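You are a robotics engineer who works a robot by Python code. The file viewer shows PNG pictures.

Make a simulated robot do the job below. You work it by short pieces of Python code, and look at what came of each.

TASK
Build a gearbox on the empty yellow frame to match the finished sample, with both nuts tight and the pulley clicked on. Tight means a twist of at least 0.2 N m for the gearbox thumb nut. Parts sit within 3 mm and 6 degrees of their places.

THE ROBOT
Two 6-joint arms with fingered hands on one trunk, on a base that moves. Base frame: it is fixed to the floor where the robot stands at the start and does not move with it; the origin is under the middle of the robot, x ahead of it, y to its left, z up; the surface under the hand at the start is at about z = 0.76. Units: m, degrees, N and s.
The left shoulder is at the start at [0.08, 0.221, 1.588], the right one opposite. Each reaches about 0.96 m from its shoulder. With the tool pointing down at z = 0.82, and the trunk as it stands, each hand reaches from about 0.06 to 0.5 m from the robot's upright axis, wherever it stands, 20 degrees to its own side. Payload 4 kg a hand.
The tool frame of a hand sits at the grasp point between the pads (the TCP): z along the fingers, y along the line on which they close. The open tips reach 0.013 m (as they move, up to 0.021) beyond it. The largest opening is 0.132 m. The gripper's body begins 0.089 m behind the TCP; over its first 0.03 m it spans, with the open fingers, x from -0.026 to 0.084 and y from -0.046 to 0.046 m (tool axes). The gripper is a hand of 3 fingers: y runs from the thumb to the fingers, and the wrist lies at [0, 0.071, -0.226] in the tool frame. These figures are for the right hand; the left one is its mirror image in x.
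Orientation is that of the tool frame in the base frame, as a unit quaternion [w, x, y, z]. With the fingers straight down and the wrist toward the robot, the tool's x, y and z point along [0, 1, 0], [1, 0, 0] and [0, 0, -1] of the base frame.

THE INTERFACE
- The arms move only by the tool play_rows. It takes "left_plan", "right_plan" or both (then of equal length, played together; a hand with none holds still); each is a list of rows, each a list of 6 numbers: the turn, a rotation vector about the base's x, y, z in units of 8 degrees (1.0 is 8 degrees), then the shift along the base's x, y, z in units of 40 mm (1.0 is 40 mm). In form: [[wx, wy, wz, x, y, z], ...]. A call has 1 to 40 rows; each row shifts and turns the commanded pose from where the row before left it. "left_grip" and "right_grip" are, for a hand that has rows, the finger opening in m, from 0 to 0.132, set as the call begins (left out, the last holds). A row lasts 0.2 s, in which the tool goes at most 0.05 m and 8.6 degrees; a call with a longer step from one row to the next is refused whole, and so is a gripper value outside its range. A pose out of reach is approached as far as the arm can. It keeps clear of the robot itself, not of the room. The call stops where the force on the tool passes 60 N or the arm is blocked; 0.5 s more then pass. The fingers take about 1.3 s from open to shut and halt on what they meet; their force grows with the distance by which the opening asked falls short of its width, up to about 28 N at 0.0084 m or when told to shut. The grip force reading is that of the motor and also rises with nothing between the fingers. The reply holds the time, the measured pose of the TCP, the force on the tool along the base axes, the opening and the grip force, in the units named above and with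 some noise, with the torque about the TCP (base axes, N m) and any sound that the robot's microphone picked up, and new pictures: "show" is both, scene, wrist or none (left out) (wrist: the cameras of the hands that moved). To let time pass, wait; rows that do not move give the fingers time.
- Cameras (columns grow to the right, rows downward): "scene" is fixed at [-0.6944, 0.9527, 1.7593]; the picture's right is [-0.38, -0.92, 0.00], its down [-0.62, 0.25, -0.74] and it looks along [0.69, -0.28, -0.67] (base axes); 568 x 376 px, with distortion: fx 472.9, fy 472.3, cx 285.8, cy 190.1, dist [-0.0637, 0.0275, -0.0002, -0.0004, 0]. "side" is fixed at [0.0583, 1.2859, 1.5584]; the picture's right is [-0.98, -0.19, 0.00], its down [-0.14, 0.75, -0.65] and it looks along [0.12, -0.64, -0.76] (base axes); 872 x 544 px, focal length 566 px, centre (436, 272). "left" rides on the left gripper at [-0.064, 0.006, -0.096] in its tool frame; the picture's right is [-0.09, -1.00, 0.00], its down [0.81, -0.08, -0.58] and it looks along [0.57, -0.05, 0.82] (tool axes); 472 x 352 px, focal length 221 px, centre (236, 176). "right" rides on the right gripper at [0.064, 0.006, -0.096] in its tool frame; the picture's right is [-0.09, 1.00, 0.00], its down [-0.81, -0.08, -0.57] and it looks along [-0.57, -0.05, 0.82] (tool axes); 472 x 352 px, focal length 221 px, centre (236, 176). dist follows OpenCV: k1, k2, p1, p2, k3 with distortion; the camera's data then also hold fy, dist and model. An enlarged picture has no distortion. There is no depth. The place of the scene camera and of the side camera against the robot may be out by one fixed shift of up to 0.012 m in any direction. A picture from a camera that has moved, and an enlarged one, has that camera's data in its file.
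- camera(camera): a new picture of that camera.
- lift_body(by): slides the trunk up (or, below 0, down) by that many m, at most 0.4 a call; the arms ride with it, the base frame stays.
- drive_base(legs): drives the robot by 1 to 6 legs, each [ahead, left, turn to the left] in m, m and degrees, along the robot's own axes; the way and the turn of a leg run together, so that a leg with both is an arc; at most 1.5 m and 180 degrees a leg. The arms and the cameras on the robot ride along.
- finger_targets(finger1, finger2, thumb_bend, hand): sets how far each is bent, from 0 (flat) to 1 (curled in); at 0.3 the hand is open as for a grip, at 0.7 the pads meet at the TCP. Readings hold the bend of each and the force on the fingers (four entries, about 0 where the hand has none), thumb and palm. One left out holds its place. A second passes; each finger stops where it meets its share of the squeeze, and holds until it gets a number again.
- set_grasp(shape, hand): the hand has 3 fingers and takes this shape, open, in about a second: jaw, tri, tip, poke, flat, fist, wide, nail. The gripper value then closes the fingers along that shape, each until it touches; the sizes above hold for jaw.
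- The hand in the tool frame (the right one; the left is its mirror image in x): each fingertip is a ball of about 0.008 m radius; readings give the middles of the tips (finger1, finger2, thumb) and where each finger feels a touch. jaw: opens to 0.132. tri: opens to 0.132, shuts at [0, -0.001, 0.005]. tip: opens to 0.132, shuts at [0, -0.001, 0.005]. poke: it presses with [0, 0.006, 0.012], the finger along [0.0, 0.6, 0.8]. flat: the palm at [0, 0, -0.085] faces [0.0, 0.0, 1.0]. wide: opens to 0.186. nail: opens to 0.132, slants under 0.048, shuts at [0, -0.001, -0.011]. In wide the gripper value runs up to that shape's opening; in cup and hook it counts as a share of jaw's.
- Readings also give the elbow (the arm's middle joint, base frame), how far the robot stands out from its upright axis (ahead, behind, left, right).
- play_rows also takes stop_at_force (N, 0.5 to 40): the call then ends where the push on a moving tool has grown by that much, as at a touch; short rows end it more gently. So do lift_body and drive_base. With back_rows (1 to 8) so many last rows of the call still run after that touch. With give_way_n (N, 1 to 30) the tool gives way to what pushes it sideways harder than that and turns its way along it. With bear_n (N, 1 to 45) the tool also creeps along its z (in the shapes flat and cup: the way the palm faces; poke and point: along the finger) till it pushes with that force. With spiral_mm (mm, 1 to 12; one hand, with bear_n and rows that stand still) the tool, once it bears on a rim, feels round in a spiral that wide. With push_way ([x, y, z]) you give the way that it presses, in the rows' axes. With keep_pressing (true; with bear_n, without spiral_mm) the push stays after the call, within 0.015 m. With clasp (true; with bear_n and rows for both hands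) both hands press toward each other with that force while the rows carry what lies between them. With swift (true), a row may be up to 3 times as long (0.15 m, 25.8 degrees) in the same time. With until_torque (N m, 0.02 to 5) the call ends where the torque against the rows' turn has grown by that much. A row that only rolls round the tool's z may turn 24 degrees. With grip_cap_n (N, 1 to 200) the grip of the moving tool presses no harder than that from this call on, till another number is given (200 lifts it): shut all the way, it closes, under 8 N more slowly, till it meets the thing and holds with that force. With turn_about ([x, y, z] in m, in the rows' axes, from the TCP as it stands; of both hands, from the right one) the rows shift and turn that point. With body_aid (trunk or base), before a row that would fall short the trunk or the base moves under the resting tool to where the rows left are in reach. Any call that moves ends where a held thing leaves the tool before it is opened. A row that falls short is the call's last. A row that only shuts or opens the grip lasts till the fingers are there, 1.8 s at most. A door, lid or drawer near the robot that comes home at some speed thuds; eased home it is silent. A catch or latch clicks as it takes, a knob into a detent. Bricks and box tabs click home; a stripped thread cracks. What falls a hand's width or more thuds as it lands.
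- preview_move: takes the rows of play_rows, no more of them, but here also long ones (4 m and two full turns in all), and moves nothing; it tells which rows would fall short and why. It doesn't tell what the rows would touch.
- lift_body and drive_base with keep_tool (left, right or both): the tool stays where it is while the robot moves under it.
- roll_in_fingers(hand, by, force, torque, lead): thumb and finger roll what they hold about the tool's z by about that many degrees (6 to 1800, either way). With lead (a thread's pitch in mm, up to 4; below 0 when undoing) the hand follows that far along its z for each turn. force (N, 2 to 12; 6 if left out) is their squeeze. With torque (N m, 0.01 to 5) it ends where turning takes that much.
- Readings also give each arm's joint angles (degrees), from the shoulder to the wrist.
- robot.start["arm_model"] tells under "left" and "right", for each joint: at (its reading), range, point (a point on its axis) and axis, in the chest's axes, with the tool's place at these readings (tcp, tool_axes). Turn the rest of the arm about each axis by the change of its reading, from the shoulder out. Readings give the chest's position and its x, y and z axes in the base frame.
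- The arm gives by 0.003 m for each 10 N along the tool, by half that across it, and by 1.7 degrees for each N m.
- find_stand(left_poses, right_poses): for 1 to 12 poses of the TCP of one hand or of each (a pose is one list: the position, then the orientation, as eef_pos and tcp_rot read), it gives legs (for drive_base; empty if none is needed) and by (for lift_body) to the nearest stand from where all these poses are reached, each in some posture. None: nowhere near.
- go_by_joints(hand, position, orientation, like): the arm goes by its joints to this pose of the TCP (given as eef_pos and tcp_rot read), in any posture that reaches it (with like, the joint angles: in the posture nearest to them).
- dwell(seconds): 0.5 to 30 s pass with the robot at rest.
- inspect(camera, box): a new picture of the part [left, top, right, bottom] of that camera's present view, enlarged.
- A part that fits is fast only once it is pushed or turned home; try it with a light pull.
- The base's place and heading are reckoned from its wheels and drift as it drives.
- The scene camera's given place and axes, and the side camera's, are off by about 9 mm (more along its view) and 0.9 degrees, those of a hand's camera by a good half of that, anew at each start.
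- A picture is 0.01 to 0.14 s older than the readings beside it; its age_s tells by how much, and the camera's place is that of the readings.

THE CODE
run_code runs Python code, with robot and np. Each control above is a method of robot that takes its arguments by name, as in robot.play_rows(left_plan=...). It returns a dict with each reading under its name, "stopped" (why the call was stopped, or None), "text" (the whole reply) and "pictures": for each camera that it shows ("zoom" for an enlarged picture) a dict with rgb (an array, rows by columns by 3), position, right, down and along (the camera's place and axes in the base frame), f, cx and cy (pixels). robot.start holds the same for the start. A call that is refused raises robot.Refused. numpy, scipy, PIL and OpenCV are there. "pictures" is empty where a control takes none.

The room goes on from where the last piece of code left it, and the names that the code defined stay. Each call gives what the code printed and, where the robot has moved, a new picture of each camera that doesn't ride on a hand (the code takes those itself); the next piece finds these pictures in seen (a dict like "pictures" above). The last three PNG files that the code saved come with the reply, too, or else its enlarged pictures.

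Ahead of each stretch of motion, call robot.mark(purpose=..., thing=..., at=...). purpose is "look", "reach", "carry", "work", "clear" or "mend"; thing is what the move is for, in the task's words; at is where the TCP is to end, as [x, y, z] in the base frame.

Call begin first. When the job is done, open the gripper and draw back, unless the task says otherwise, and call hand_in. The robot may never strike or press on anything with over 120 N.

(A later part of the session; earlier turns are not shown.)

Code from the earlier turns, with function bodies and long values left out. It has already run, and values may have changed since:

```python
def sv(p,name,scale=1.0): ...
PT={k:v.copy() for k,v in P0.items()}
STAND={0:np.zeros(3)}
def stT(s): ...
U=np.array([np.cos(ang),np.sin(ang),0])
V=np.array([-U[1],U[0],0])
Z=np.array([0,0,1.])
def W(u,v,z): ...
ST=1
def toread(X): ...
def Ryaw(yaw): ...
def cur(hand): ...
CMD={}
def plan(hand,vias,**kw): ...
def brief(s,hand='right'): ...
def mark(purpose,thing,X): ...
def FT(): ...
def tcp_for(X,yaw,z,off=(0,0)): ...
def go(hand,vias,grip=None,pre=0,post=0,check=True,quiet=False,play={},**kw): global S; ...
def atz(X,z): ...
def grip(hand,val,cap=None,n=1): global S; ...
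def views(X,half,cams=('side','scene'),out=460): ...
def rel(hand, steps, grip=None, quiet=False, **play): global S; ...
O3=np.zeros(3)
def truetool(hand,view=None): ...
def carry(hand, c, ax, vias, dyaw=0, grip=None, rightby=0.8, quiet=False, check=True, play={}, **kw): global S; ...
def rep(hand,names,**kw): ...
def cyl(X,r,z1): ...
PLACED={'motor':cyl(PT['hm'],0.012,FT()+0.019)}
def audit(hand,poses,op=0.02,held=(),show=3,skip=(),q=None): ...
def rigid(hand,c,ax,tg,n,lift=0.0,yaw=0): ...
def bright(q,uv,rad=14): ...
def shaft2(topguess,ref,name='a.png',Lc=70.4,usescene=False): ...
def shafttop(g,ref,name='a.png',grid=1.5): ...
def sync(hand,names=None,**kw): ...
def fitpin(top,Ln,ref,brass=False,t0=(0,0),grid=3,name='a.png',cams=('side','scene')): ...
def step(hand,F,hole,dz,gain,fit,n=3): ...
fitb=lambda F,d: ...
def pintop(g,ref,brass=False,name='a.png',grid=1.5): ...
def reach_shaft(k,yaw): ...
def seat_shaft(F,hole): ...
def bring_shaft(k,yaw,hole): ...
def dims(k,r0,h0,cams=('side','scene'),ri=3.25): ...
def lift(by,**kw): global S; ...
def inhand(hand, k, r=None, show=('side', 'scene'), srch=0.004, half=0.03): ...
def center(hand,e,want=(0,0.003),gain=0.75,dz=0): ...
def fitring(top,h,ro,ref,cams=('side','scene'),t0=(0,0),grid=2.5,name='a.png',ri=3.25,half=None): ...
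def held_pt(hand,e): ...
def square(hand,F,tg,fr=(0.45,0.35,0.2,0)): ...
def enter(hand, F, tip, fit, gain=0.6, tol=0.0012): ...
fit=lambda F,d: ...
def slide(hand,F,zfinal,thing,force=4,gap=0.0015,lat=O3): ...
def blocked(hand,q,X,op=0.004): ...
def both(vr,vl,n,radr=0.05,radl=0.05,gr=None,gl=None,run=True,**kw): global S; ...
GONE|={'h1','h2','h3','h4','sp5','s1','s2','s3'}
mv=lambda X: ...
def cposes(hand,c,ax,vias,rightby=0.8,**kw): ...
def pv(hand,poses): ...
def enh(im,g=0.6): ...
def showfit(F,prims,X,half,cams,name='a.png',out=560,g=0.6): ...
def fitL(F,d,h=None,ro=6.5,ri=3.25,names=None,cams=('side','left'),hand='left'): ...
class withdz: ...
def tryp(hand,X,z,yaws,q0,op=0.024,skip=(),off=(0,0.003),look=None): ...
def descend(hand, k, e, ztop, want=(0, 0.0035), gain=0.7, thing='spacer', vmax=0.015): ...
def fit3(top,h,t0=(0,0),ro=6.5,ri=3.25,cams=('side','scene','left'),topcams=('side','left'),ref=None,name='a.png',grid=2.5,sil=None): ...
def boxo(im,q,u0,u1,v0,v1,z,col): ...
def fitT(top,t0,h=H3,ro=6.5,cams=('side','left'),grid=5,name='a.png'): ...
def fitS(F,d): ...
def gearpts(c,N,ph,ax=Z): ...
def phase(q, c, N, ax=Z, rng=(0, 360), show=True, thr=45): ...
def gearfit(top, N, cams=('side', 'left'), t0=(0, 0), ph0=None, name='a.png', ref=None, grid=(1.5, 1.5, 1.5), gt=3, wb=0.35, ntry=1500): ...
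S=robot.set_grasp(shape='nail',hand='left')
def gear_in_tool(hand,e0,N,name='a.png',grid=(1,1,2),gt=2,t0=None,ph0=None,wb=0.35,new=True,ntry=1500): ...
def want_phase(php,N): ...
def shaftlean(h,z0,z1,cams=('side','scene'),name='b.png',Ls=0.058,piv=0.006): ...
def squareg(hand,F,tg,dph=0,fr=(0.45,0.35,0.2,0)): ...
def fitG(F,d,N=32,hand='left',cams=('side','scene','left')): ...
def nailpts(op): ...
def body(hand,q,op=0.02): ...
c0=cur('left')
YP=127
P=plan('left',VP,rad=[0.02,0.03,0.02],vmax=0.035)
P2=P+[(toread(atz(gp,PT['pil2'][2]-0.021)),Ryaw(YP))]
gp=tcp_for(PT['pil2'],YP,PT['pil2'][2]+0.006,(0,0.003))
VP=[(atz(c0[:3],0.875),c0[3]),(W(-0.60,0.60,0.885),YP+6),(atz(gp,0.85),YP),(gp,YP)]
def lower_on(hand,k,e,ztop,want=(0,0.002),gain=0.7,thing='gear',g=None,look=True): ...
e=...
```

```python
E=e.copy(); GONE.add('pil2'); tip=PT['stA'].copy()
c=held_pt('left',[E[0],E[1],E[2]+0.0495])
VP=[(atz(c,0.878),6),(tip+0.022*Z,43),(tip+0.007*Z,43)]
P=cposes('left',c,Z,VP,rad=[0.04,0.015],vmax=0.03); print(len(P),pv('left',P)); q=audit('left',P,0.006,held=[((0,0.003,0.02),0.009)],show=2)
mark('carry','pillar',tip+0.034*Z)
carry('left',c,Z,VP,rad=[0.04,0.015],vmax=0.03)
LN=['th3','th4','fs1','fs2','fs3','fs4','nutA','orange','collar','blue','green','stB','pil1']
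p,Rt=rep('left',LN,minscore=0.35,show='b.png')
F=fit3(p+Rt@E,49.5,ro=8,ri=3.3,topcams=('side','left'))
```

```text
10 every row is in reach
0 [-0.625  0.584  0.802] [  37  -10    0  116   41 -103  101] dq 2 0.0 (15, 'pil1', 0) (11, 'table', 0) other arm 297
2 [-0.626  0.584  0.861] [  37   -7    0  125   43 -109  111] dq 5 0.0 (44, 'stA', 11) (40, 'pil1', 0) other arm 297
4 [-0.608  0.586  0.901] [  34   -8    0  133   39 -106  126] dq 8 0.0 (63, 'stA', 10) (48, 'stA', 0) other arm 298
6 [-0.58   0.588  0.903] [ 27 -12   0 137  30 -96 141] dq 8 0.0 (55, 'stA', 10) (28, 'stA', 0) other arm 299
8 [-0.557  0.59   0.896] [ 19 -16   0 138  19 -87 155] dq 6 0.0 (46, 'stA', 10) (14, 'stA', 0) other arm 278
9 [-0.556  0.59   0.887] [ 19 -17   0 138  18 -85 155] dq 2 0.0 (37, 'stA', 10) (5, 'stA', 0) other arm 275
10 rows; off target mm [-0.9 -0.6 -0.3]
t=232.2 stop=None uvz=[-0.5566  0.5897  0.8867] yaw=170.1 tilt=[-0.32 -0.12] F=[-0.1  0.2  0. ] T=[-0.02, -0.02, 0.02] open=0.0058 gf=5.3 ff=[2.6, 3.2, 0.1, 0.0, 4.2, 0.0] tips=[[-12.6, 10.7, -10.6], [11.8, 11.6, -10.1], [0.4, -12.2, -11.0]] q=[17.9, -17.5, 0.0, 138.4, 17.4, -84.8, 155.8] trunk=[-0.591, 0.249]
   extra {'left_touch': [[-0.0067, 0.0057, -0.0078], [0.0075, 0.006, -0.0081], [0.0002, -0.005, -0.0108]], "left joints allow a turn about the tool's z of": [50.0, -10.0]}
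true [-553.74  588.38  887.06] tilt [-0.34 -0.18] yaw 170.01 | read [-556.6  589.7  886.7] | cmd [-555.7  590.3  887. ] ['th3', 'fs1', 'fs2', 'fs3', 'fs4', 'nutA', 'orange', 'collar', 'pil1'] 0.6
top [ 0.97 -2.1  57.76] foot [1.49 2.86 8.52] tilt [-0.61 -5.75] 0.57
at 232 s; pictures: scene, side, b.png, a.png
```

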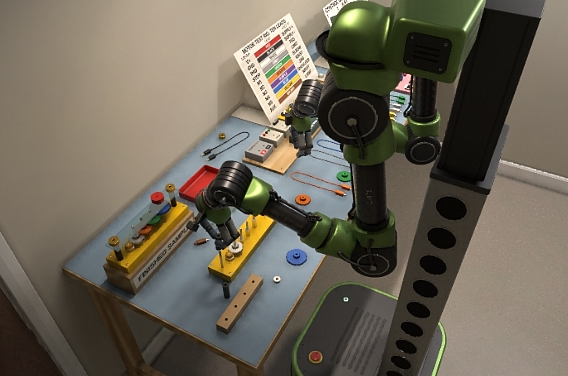

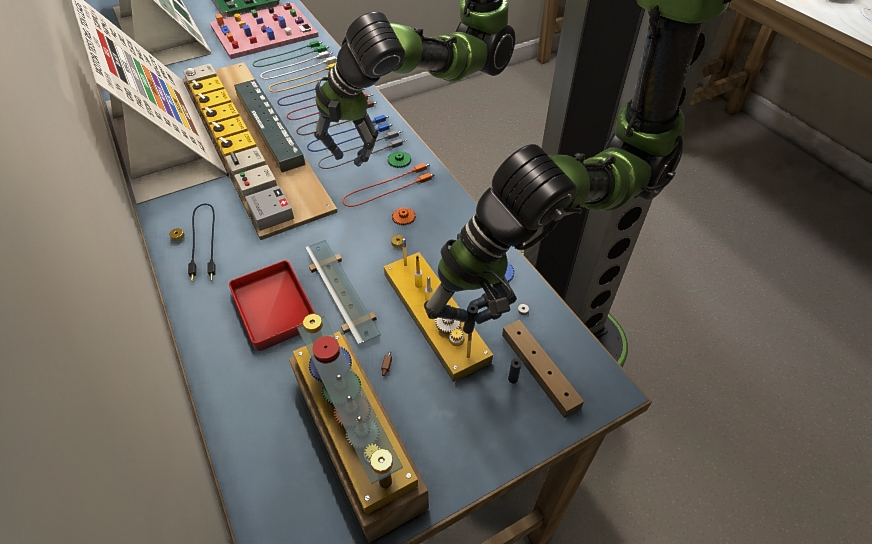

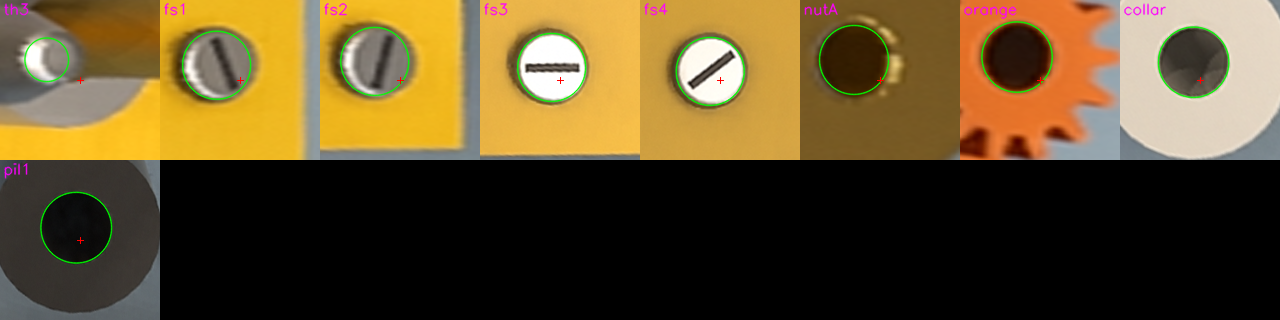

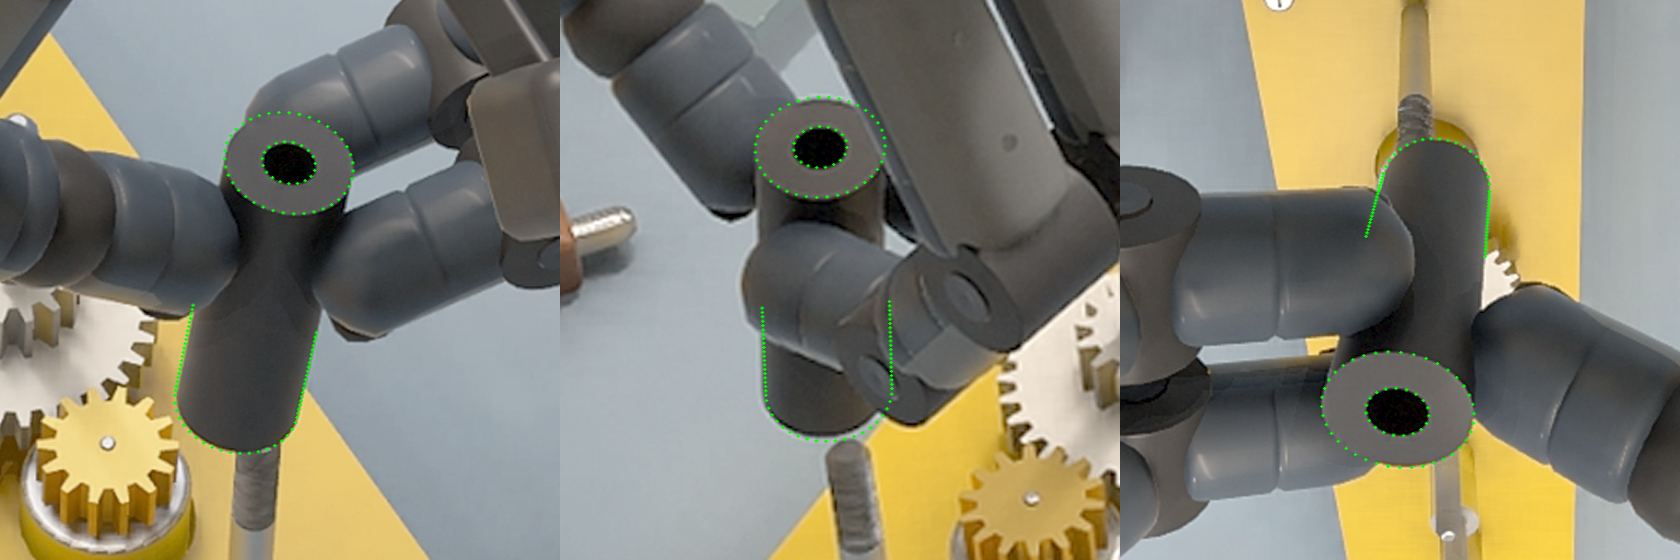

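```python
HPIL=49.0; F['c']=F['top']-HPIL/1000*F['ax']
mark('carry','pillar',tip+0.027*Z)
square('left',F,tip+0.003*Z)
def fitP(F,d):
    rep('left',LN,minscore=0.35); return fit3(F['top']+d,HPIL,t0=F['tilt'],ro=8,ri=3.3,topcams=('side','left'))
F=fitP(dict(top=tip+(0.003+HPIL/1000)*Z,tilt=np.zeros(2)),O3)
F,ok=enter('left',F,tip,fitP,tol=0.0008); print(ok); brief(S,'left')
```

```text
true [-555.19  588.48  880.72] tilt [-0.74 -5.67] yaw 170.04 | read [-557.4  589.6  880.1] | cmd [-556.9  590.   881. ] ['th3', 'fs1', 'fs2', 'fs3', 'fs4', 'nutA', 'orange', 'collar', 'green', 'stB', 'pil1'] 1.1
top [-0.01  0.9  51.02] foot [-0.42 -0.2   2.03] tilt [0.48 1.28] 0.58
true [-555.18  588.92  876.37] tilt [-0.73 -5.57] yaw 170.04 | read [-556.6  589.8  875.8] | cmd [-556.7  590.1  875.9] ['th3', 'th4', 'fs1', 'fs2', 'fs3', 'fs4', 'nutA', 'orange', 'collar', 'pil1'] 1.5
top [-0.11  1.36 46.68] foot [-0.3   0.24 -2.3 ] tilt [0.22 1.31] 0.58
   commanded [ 0.22  0.1  -5.03] error [-0.32  0.36  0.7 ] F [-0.2, 0.7, -0.6] ff [2.7, 3.5, 0.2, 0.0, 4.5, 0.1] None
True
t=234.4 stop=None uvz=[-0.5566  0.5898  0.8758] yaw=170.1 tilt=[-0.84 -5.67] F=[-0.7  0.3 -0.6] T=[-0.02, 0.01, -0.01] open=0.0056 gf=5.7 ff=[2.7, 3.5, 0.2, 0.0, 4.5, 0.1] tips=[[-12.6, 10.7, -10.6], [11.8, 11.6, -10.1], [0.4, -12.2, -11.0]] q=[16.3, -14.2, 0.0, 134.9, 14.7, -89.3, 157.5] trunk=[-0.591, 0.249]
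   extra {'left_touch': [[-0.0069, 0.006, -0.007], [0.0066, 0.006, -0.0075], [0.0002, -0.0051, -0.0105]], "left joints allow a turn about the tool's z of": [50.0, -10.0]}
at 234 s; pictures: scene, side, a.png
```

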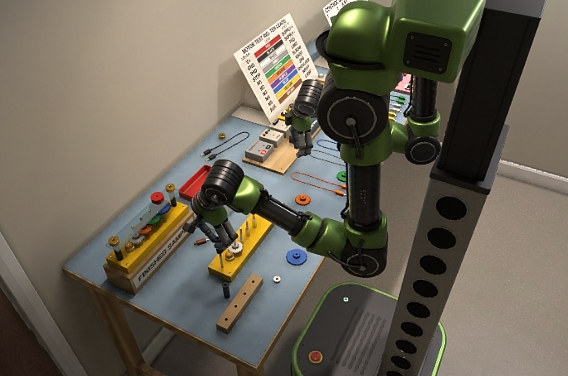

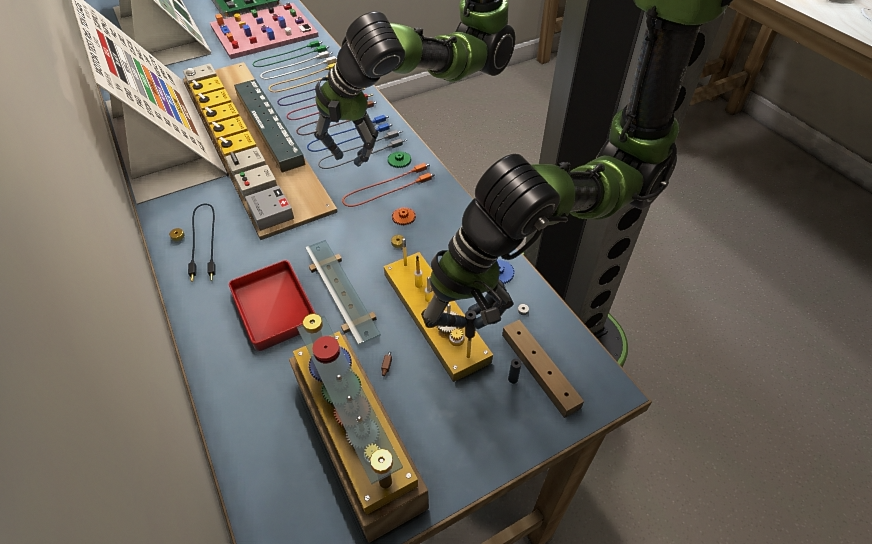

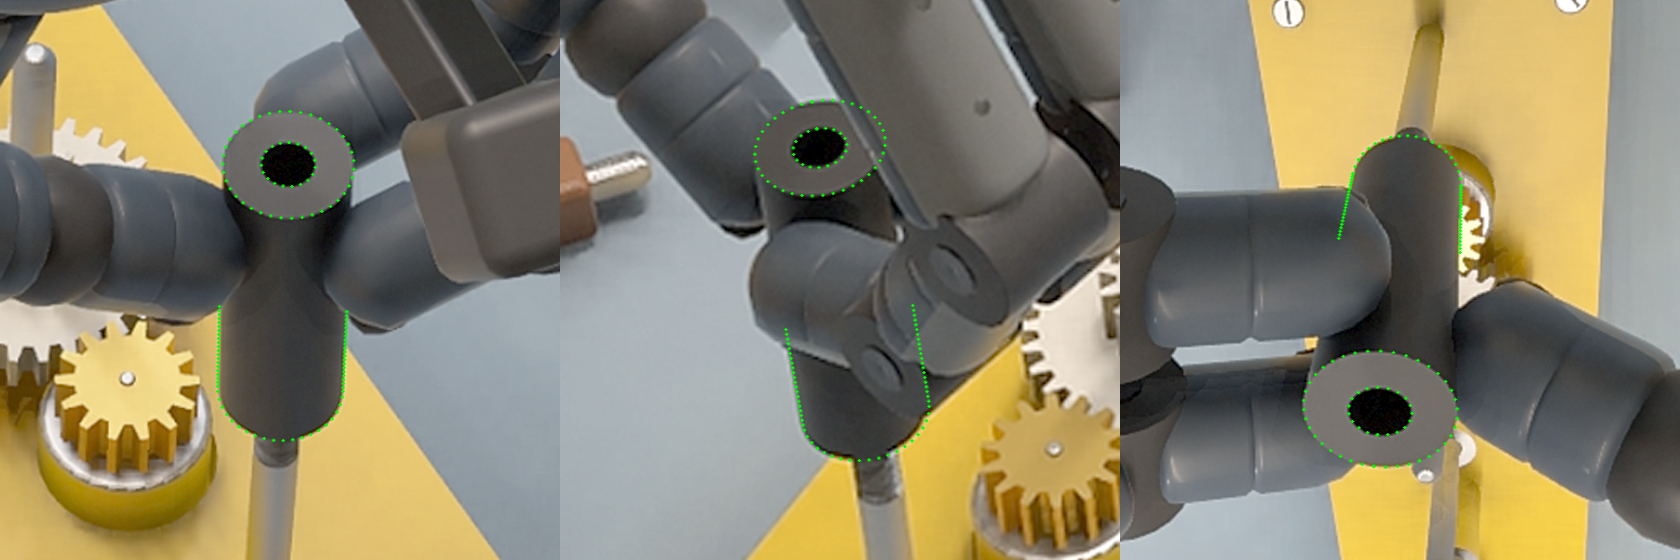

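```python
gpnt=F['top']-0.012*F['ax']; lat=(tip-gpnt)*[1,1,0]*0.8
slide('left',F,FT(),'pillar',force=5,gap=0.0012,lat=lat)
rep('left',LN,minscore=0.35)
F=fit3(atz(tip,FT()+0.0012+HPIL/1000),HPIL,ro=8,ri=3.3,topcams=('side','left'),ref=atz(tip,FT()))
```

```text
t=236.1 stop=stopped in row 6 (left hand): the force on the tool changed by as much as was asked; the commanded pose now lies on the row's line, as far along as the tool got uvz=[-0.5562  0.5901  0.8598] yaw=170.1 tilt=[-0.84 -5.67] F=[-0.8 -0.3  0.1] T=[-0.03, 0.0, -0.02] open=0.0056 gf=6.9 ff=[4.8, 6.5, 0.1, 0.0, 6.1, 0.1] tips=[[-12.6, 10.7, -10.6], [12.0, 11.7, -10.8], [-0.2, -11.1, -11.8]] q=[16.3, -15.5, 0.0, 133.0, 14.7, -86.3, 156.8] trunk=[-0.592, 0.248]
   extra {'left_touch': [[-0.0069, 0.0056, -0.007], [0.0076, 0.0066, -0.0052], [0.0004, -0.0048, -0.0114]], "left joints allow a turn about the tool's z of": [50.0, -10.0], 'stopped in row 6 (left hand)': "the force on the tool changed by as much as was asked; the commanded pose now lies on the row's line, as far along as the tool got"}
true [-554.68  588.09  859.93] tilt [-0.72 -5.65] yaw 170.03 | read [-556.2  590.1  859.8] | cmd None ['fs3', 'fs4', 'nutA', 'orange', 'collar', 'green', 'stB', 'pil1'] 1.0
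top [ 0.47 -0.16 48.77] foot [1.03 5.84 0.14] tilt [-0.67 -7.04] 0.2
at 236 s; pictures: scene, side, a.png
```

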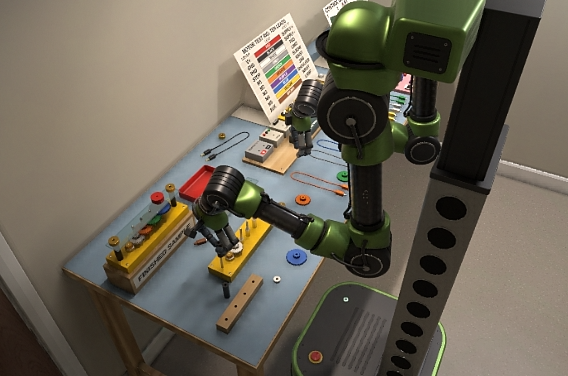

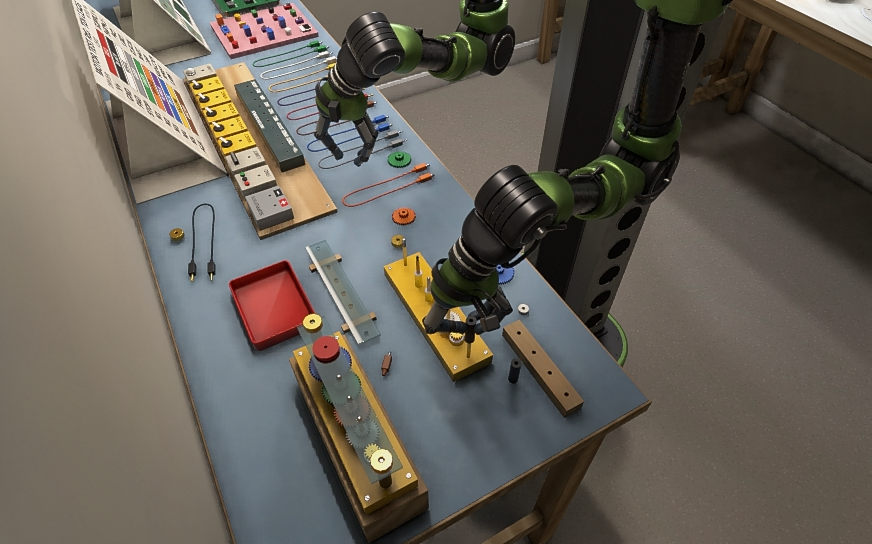

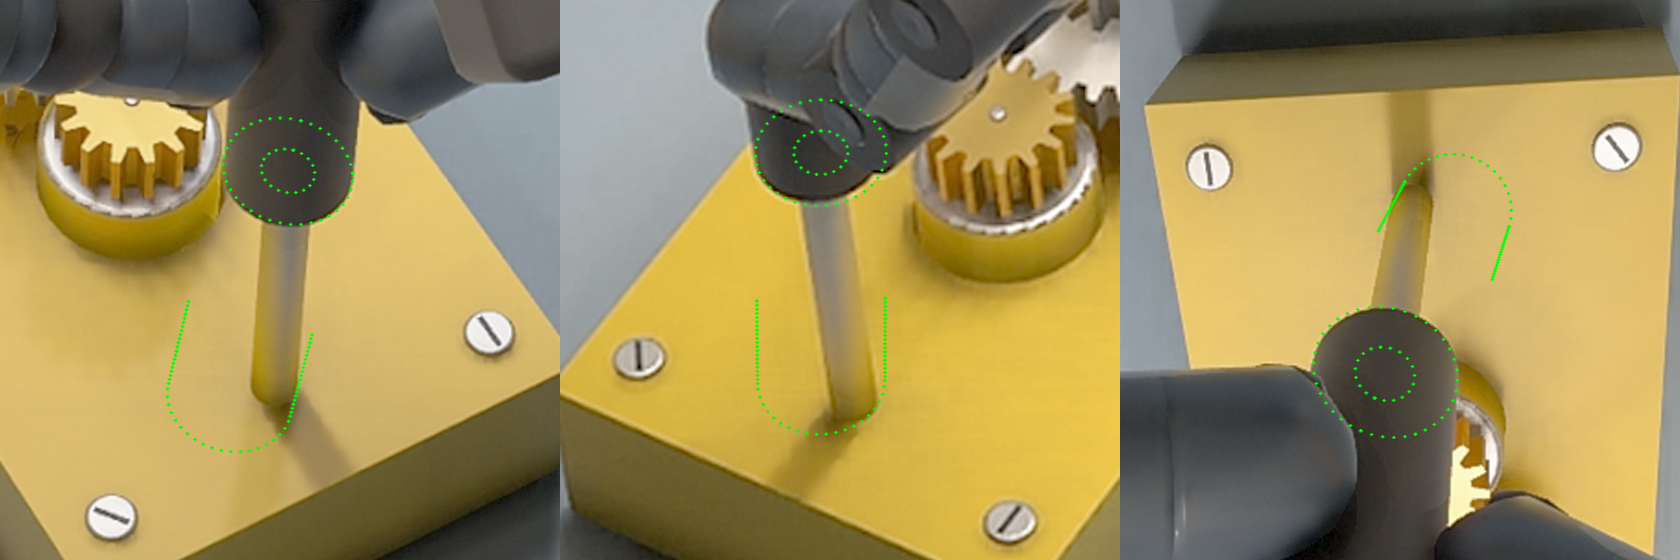

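```python
F=fit3(atz(tip,FT()+0.0485+HPIL/1000),HPIL,ro=8,ri=3.3,topcams=('side','left'),ref=atz(tip,FT()))
qs=views(PT['stB']-0.012*Z,0.016,('side','scene'),out=500); sv(np.hstack([enh(q['rgb'],.8) for q in qs]),'b.png')
p,Rt=truetool('left'); print((Rt.T@(F['top']-p)*1000).round(2),np.degrees((Rt.T@F['ax'])[:2]))
```

```text
top [-0.15 -0.15 97.59] foot [ 0.54 -0.21 48.59] tilt [-0.81  0.07] 0.59
[ -2.23   3.07 -24.06] [-0.541   5.7675]
at 236 s; pictures: a.png, b.png
```

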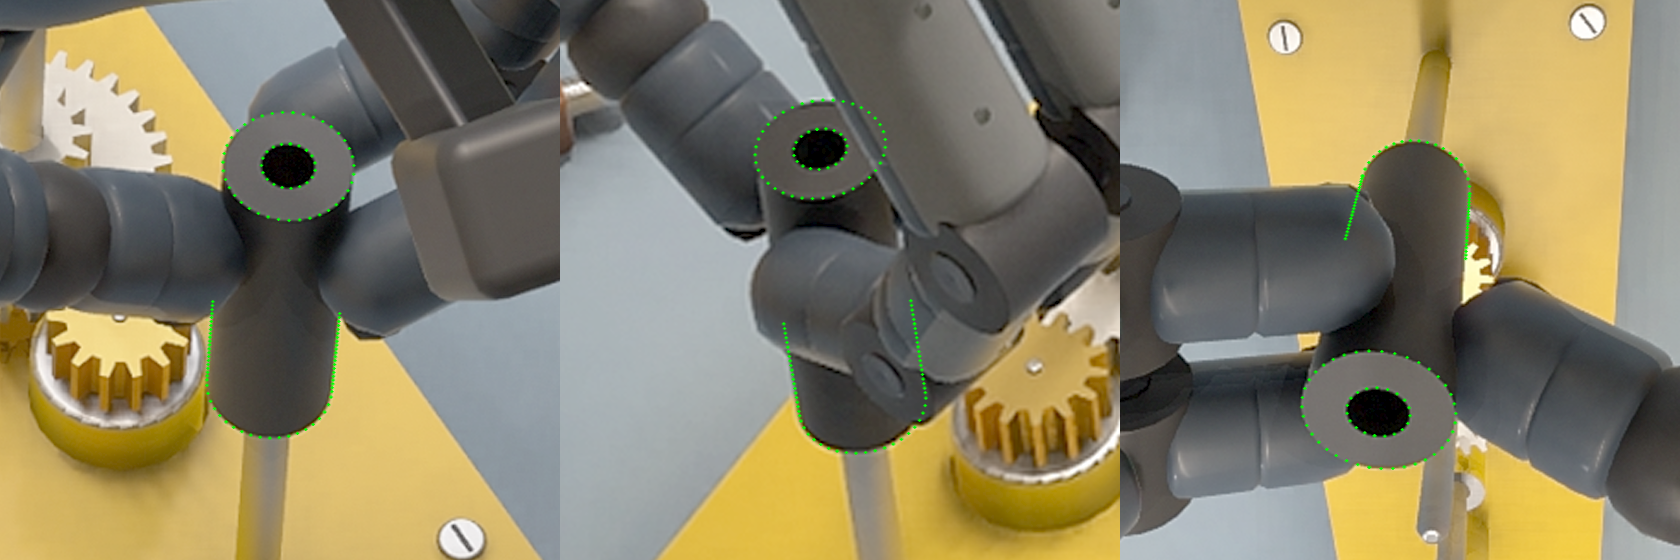

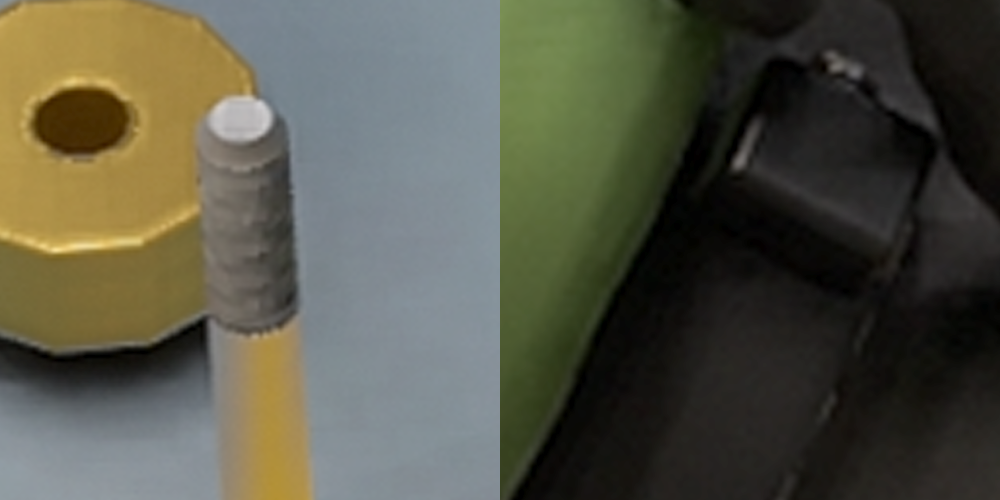

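```python
CMD['left']=(toread(p),stT(STAND[ST])[0].T@Rt); base=atz(tip,FT())
def fitP(F,d,hand='left'):
    rep(hand,LN,minscore=0.35); return fit3(F['top']+d,HPIL,t0=F['tilt'],ro=8,ri=3.3,topcams=('side',hand),cams=('side','scene',hand),ref=base)
mark('carry','pillar',cur('left')[:3]-0.048*Z)
lat=(tip-F['c'])*[1,1,0]*0.9
rel('left',[(lat+0.0004*Z,O3),(O3,O3)],quiet=True)
F=fitP(F,lat+0.0004*Z); brief(S,'left')
```

```text
true [-555.22  587.83  860.74] tilt [-0.71 -5.57] yaw 170.03 | read [-556.3  588.   859.5] | cmd [-555.2  588.3  860.3] ['th3', 'fs2', 'fs3', 'fs4', 'nutA', 'collar', 'pil1'] 0.3
top [-0.36 -0.47 97.98] foot [ 0.24 -0.4  48.98] tilt [-0.7  -0.08] 0.58
t=236.5 stop=None uvz=[-0.5563  0.588   0.8595] yaw=170.1 tilt=[-0.84 -5.67] F=[-0.9 -0.   0.7] T=[-0.03, -0.04, 0.0] open=0.0056 gf=6.9 ff=[4.7, 6.5, 0.0, 0.0, 6.2, 0.0] tips=[[-12.6, 10.7, -10.6], [12.0, 11.7, -10.8], [-0.2, -11.1, -11.8]] q=[16.4, -15.5, 0.0, 133.1, 14.8, -86.4, 156.7] trunk=[-0.592, 0.248]
   extra {'left_touch': [[-0.007, 0.0063, -0.0071], [0.0073, 0.0058, -0.0053], [-0.0003, -0.0036, -0.0114]], "left joints allow a turn about the tool's z of": [50.0, -10.0]}
at 237 s; pictures: scene, side, a.png
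```

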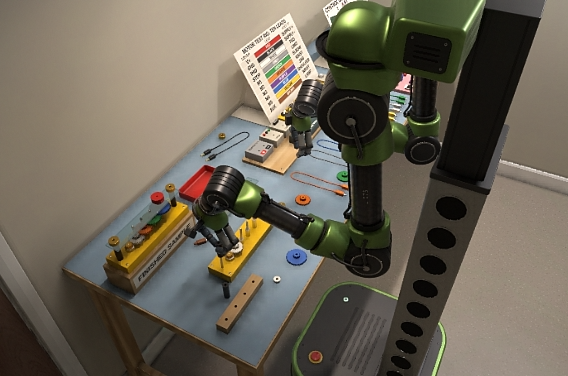

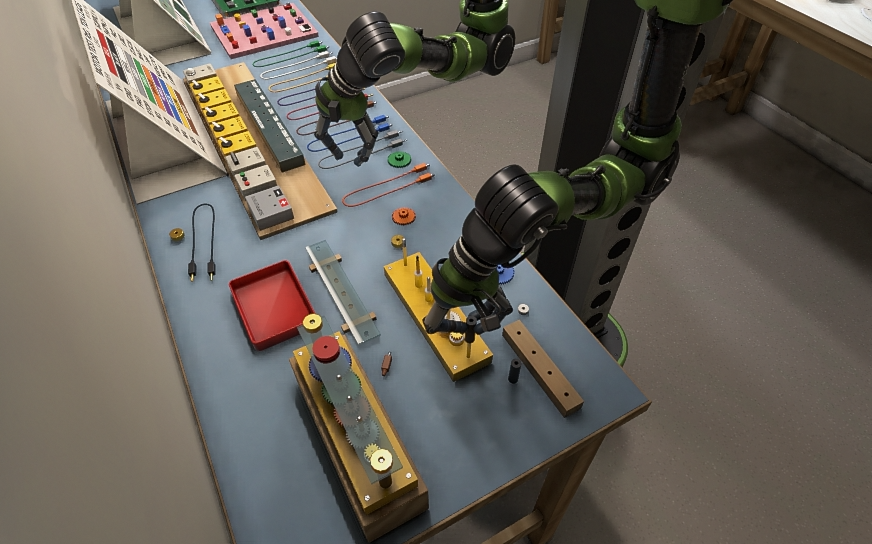

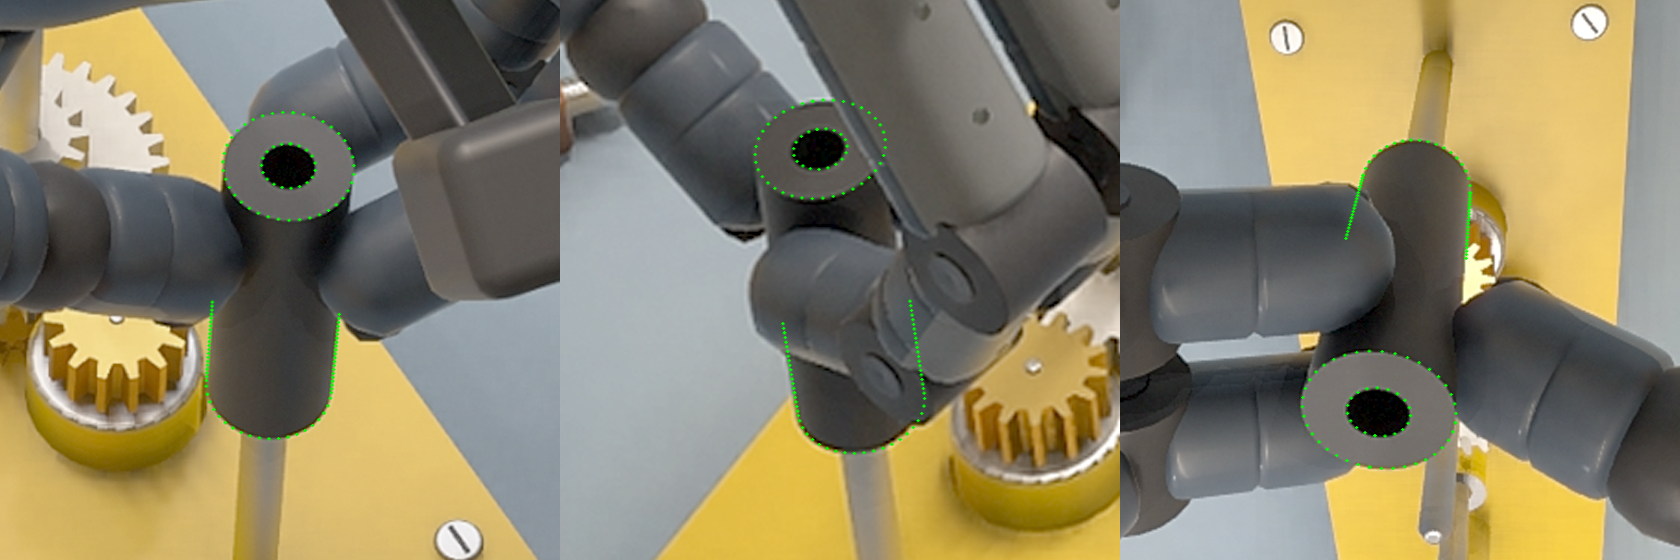

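```python
lat=(tip-F['c'])*[1,1,0]*0.8; dz=F['c'][2]-FT()-0.0012
n=9
rel('left',[(lat,O3),(-0.002*Z,O3),(-0.002*Z,O3)]+[(-(dz-0.004)/n*Z,O3)]*n,stop_at_force=4)
p,Rt=rep('left',LN,minscore=0.35)
F=fit3(p+Rt@np.array([-0.0022,0.003,-0.024]),HPIL,ro=8,ri=3.3,topcams=('side','left'),ref=base)
```

```text
t=239.4 stop=None uvz=[-0.5575  0.5896  0.8121] yaw=170.1 tilt=[-0.84 -5.67] F=[ 1.9  1.7 -0.1] T=[0.0, -0.02, 0.0] open=0.0056 gf=6.7 ff=[4.1, 6.4, 0.1, 0.1, 7.1, 0.0] tips=[[-12.6, 10.7, -10.6], [12.0, 11.7, -10.8], [-0.2, -11.1, -11.8]] q=[16.5, -17.8, 0.0, 126.6, 15.1, -77.8, 154.3] trunk=[-0.592, 0.248]
   extra {'left_touch': [[-0.007, 0.0062, -0.0064], [0.0073, 0.0058, -0.0058], [-0.0002, -0.0047, -0.0107]], "left joints allow a turn about the tool's z of": [60.0, -10.0]}
true [-555.41  588.06  812.51] tilt [-0.75 -5.53] yaw 170.07 | read [-557.5  589.6  812.1] | cmd [-555.4  588.6  812.5] ['th3', 'fs3', 'fs4', 'nutA', 'pil1'] 0.8
top [-0.27 -0.25 49.76] foot [-0.16 -0.2   0.76] tilt [-0.12 -0.06] 0.45
at 239 s; pictures: scene, side, a.png
```

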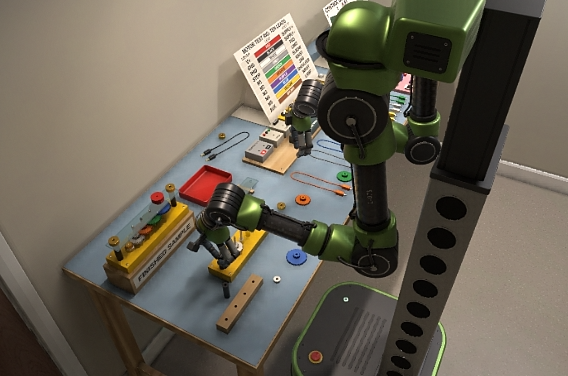

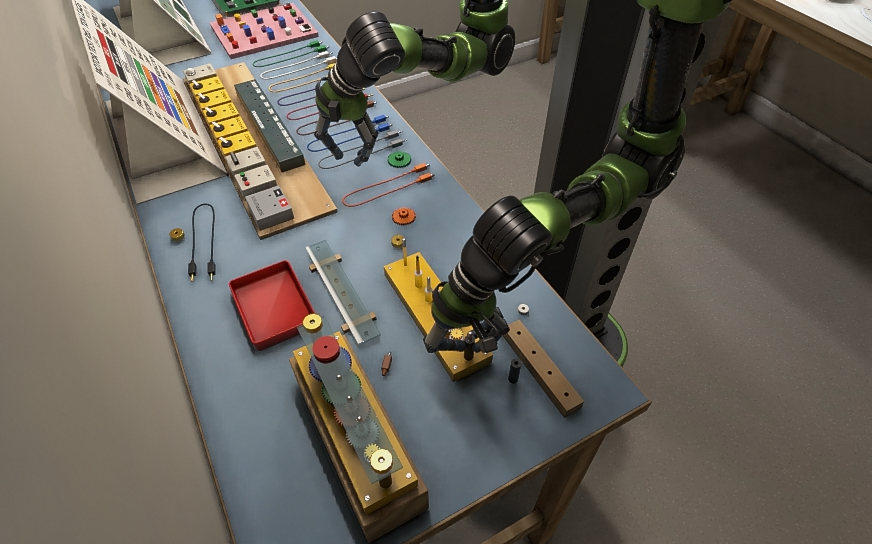

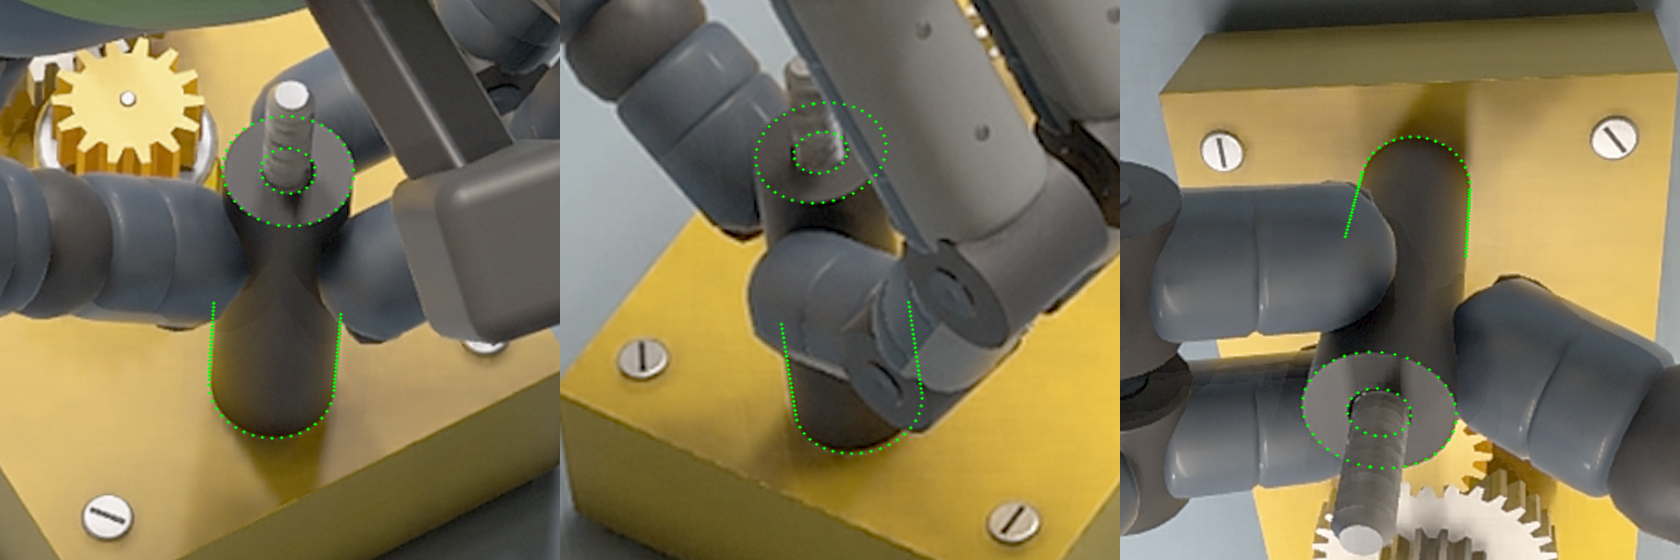

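```python
PLACED['pilA']=cyl(PT['stA'],0.008,FT()+0.049)
q0=np.array(S['left_joint angles'])
tryp('left',PT['pil1'],PT['pil1'][2]-0.022,(150,160,165,170,180),q0,op=0.022,skip=('pil1',),look=PT['pil1'])
c0=cur('left'); YP=168
gp=tcp_for(PT['pil1'],YP,PT['pil1'][2]+0.006,(0,0.0025))-0.001*U+0.001*V
VP=[(atz(c0[:3],0.875),c0[3]),(atz(gp,0.87),YP),(gp,YP)]
P=plan('left',VP,rad=[0.02,0.025],vmax=0.035); print(len(P),pv('left',P)); q=audit('left',P,0.022,show=1,skip=('pilA',))
P2=P+[(toread(atz(gp,PT['pil1'][2]-0.022)),Ryaw(YP)),(toread(atz(gp,0.83)),Ryaw(YP)),(toread(atz(gp,0.87)+0.01*V),Ryaw(YP))]; print(pv('left',P2))
```

```text
150 [ 40 -21   0 123  37 -88 113] (4, 'pilA', 12) [(-2, 19), (-11, 9)]
    160 [ 39 -22   0 125  34 -81 122] (6, 'rack', 0) [(8, 19), (-6, 9)]
    165 [ 38 -23   0 125  32 -78 127] (6, 'rack', 0) [(10, 16), (-3, 9)]
    170 [ 37 -24   0 126  29 -74 132] (7, 'rack', 0) [(9, 16), (0, 9)]
    180 [ 35 -25   0 126  23 -69 143] (8, 'rack', 0) [(5, 16), (6, 9)]
7 every row is in reach
0 [-0.555  0.589  0.829] [ 17 -17   0 129  16 -80 154] dq 2 0.0 (7, 'stA', 5)  other arm 272
1 [-0.556  0.588  0.86 ] [ 17 -16   0 133  16 -85 156] dq 5 0.0 (15, 'stA', 10)  other arm 272
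2 [-0.575  0.573  0.873] [ 23 -17   0 136  20 -88 151] dq 6 0.0 (24, 'stA', 10)  other arm 294
3 [-0.6    0.553  0.871] [ 32 -19   0 136  25 -89 143] dq 8 0.0 (38, 'stA', 11)  other arm 285
4 [-0.614  0.542  0.847] [ 36 -21   0 134  28 -86 136] dq 7 0.0 (38, 'stA', 12)  other arm 272
5 [-0.614  0.542  0.826] [ 37 -22   0 131  29 -82 134] dq 4 0.0 (20, 'pil1', 0)  other arm 267
6 [-0.614  0.542  0.816] [ 38 -23   0 130  30 -80 132] dq 2 0.0 (11, 'pil1', 0)  other arm 263
every row is in reach
at 239 s; pictures: scene, side
```

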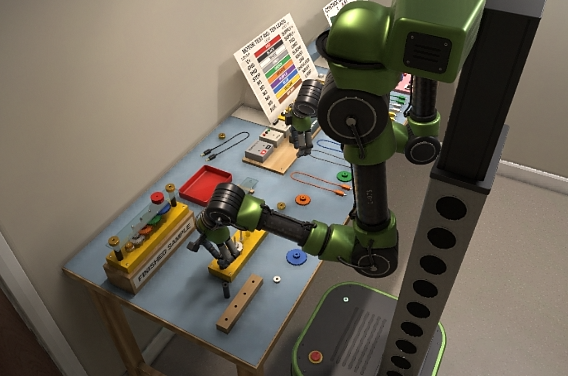

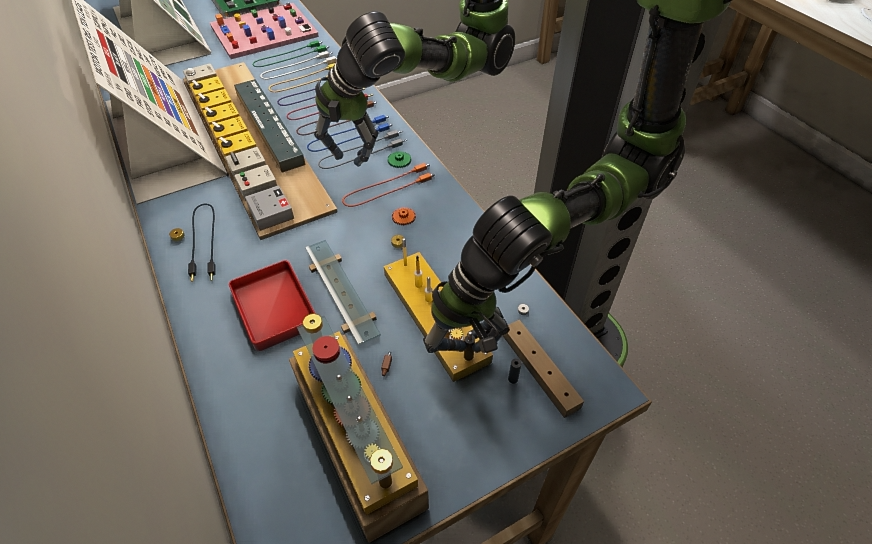

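```python
mark('clear','pillar',atz(c0[:3],0.875))
grip('left',0.022)
mark('reach','pillar',gp)
go('left',VP,rad=[0.02,0.025],vmax=0.035,post=1)
e=inhand('left','pil1',half=0.035)
e=lower_on('left','pil1',e,-0.0215,want=(0,0.0025),thing='pillar')
if abs(e[0])<0.0013 and abs(e[1]-0.0025)<0.002:
    grip('left',0.0,cap=7); e=inhand('left','pil1',half=0.035)
```

```text
t=240.6 stop=None uvz=[-0.5583  0.5905  0.8118] yaw=170.1 tilt=[-0.84 -5.67] F=[-0.1 -0.2  0.5] T=[-0.04, 0.0, -0.01] open=0.0212 gf=0.0 ff=[0.0, 0.0, 0.1, 0.0, 0.0, 0.0] tips=[[-11.7, 18.2, -10.5], [12.5, 19.2, -10.0], [-1.2, -19.9, -11.7]] q=[16.6, -17.9, 0.0, 126.5, 15.2, -77.7, 154.2] trunk=[-0.592, 0.248]
   extra {'left_mean force': [0.98, -0.19, 0.2], 'right_mean force': [-0.01, -0.07, -0.04], "left joints allow a turn about the tool's z of": [60.0, -10.0]}
8 rows; off target mm [ 0.2 -0.3 -0.8]
t=242.5 stop=None uvz=[-0.614   0.5417  0.8157] yaw=168.1 tilt=[-0.07 -0.15] F=[ 0.8 -0.3 -0.2] T=[-0.03, 0.0, -0.02] open=0.0218 gf=0.0 ff=[0.0, 0.1, 0.0, 0.1, 0.1, 0.0] tips=[[-12.1, 18.1, -11.3], [11.5, 19.1, -10.5], [-1.2, -19.9, -11.7]] q=[37.4, -23.3, 0.0, 130.1, 29.7, -80.0, 132.1] trunk=[-0.592, 0.248]
   extra {"left joints allow a turn about the tool's z of": [50.0, 0.0]}
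pil1 in tool [0.74 1.96 6.11] score 0.76 off [-0.65  1.37]
t=243.5 stop=None uvz=[-0.6151  0.5405  0.7958] yaw=168.0 tilt=[-0.14 -0.29] F=[-0.   0.1 -0.3] T=[-0.02, 0.01, 0.01] open=0.0218 gf=0.0 ff=[0.0, 0.1, 0.0, 0.0, 0.1, 0.0] tips=[[-12.1, 18.1, -11.3], [11.5, 19.1, -10.5], [-1.2, -19.9, -11.7]] q=[37.1, -23.9, 0.0, 127.1, 29.9, -76.7, 130.5] trunk=[-0.592, 0.248]
   extra {'left hand out of reach, approached as far as the arm can': "row 3 (row 3: the arm would meet the robot's body; short by 0.007 m and 0.0 degrees)", "left joints allow a turn about the tool's z of": [50.0, 0.0]}
pil1 in tool [ -0.29   2.51 -14.65] score 0.72 off [0.04 0.25]
t=244.7 stop=None uvz=[-0.6151  0.5406  0.7958] yaw=168.0 tilt=[-0.14 -0.29] F=[-0.2  0.1  0.4] T=[-0.02, 0.01, -0.01] open=0.0061 gf=6.9 ff=[3.3, 3.4, 0.0, 0.1, 5.7, 0.0] tips=[[-12.1, 10.9, -10.5], [12.3, 11.1, -10.5], [-0.1, -11.5, -13.4]] q=[37.1, -23.9, 0.0, 127.1, 29.9, -76.6, 130.5] trunk=[-0.592, 0.248]
   extra {'left_mean force': [0.01, -0.08, 0.19], 'left_touch': [[-0.0072, 0.0059, -0.01], [0.0071, 0.0066, -0.0087], [0.0009, -0.0037, -0.0122]], 'right_mean force': [0.1, -0.02, 0.12], "left joints allow a turn about the tool's z of": [50.0, 0.0]}
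pil1 in tool [ -0.53   2.58 -14.68] score 0.64 off [-0.23  0.22]
at 245 s; pictures: scene, side, b.png
```

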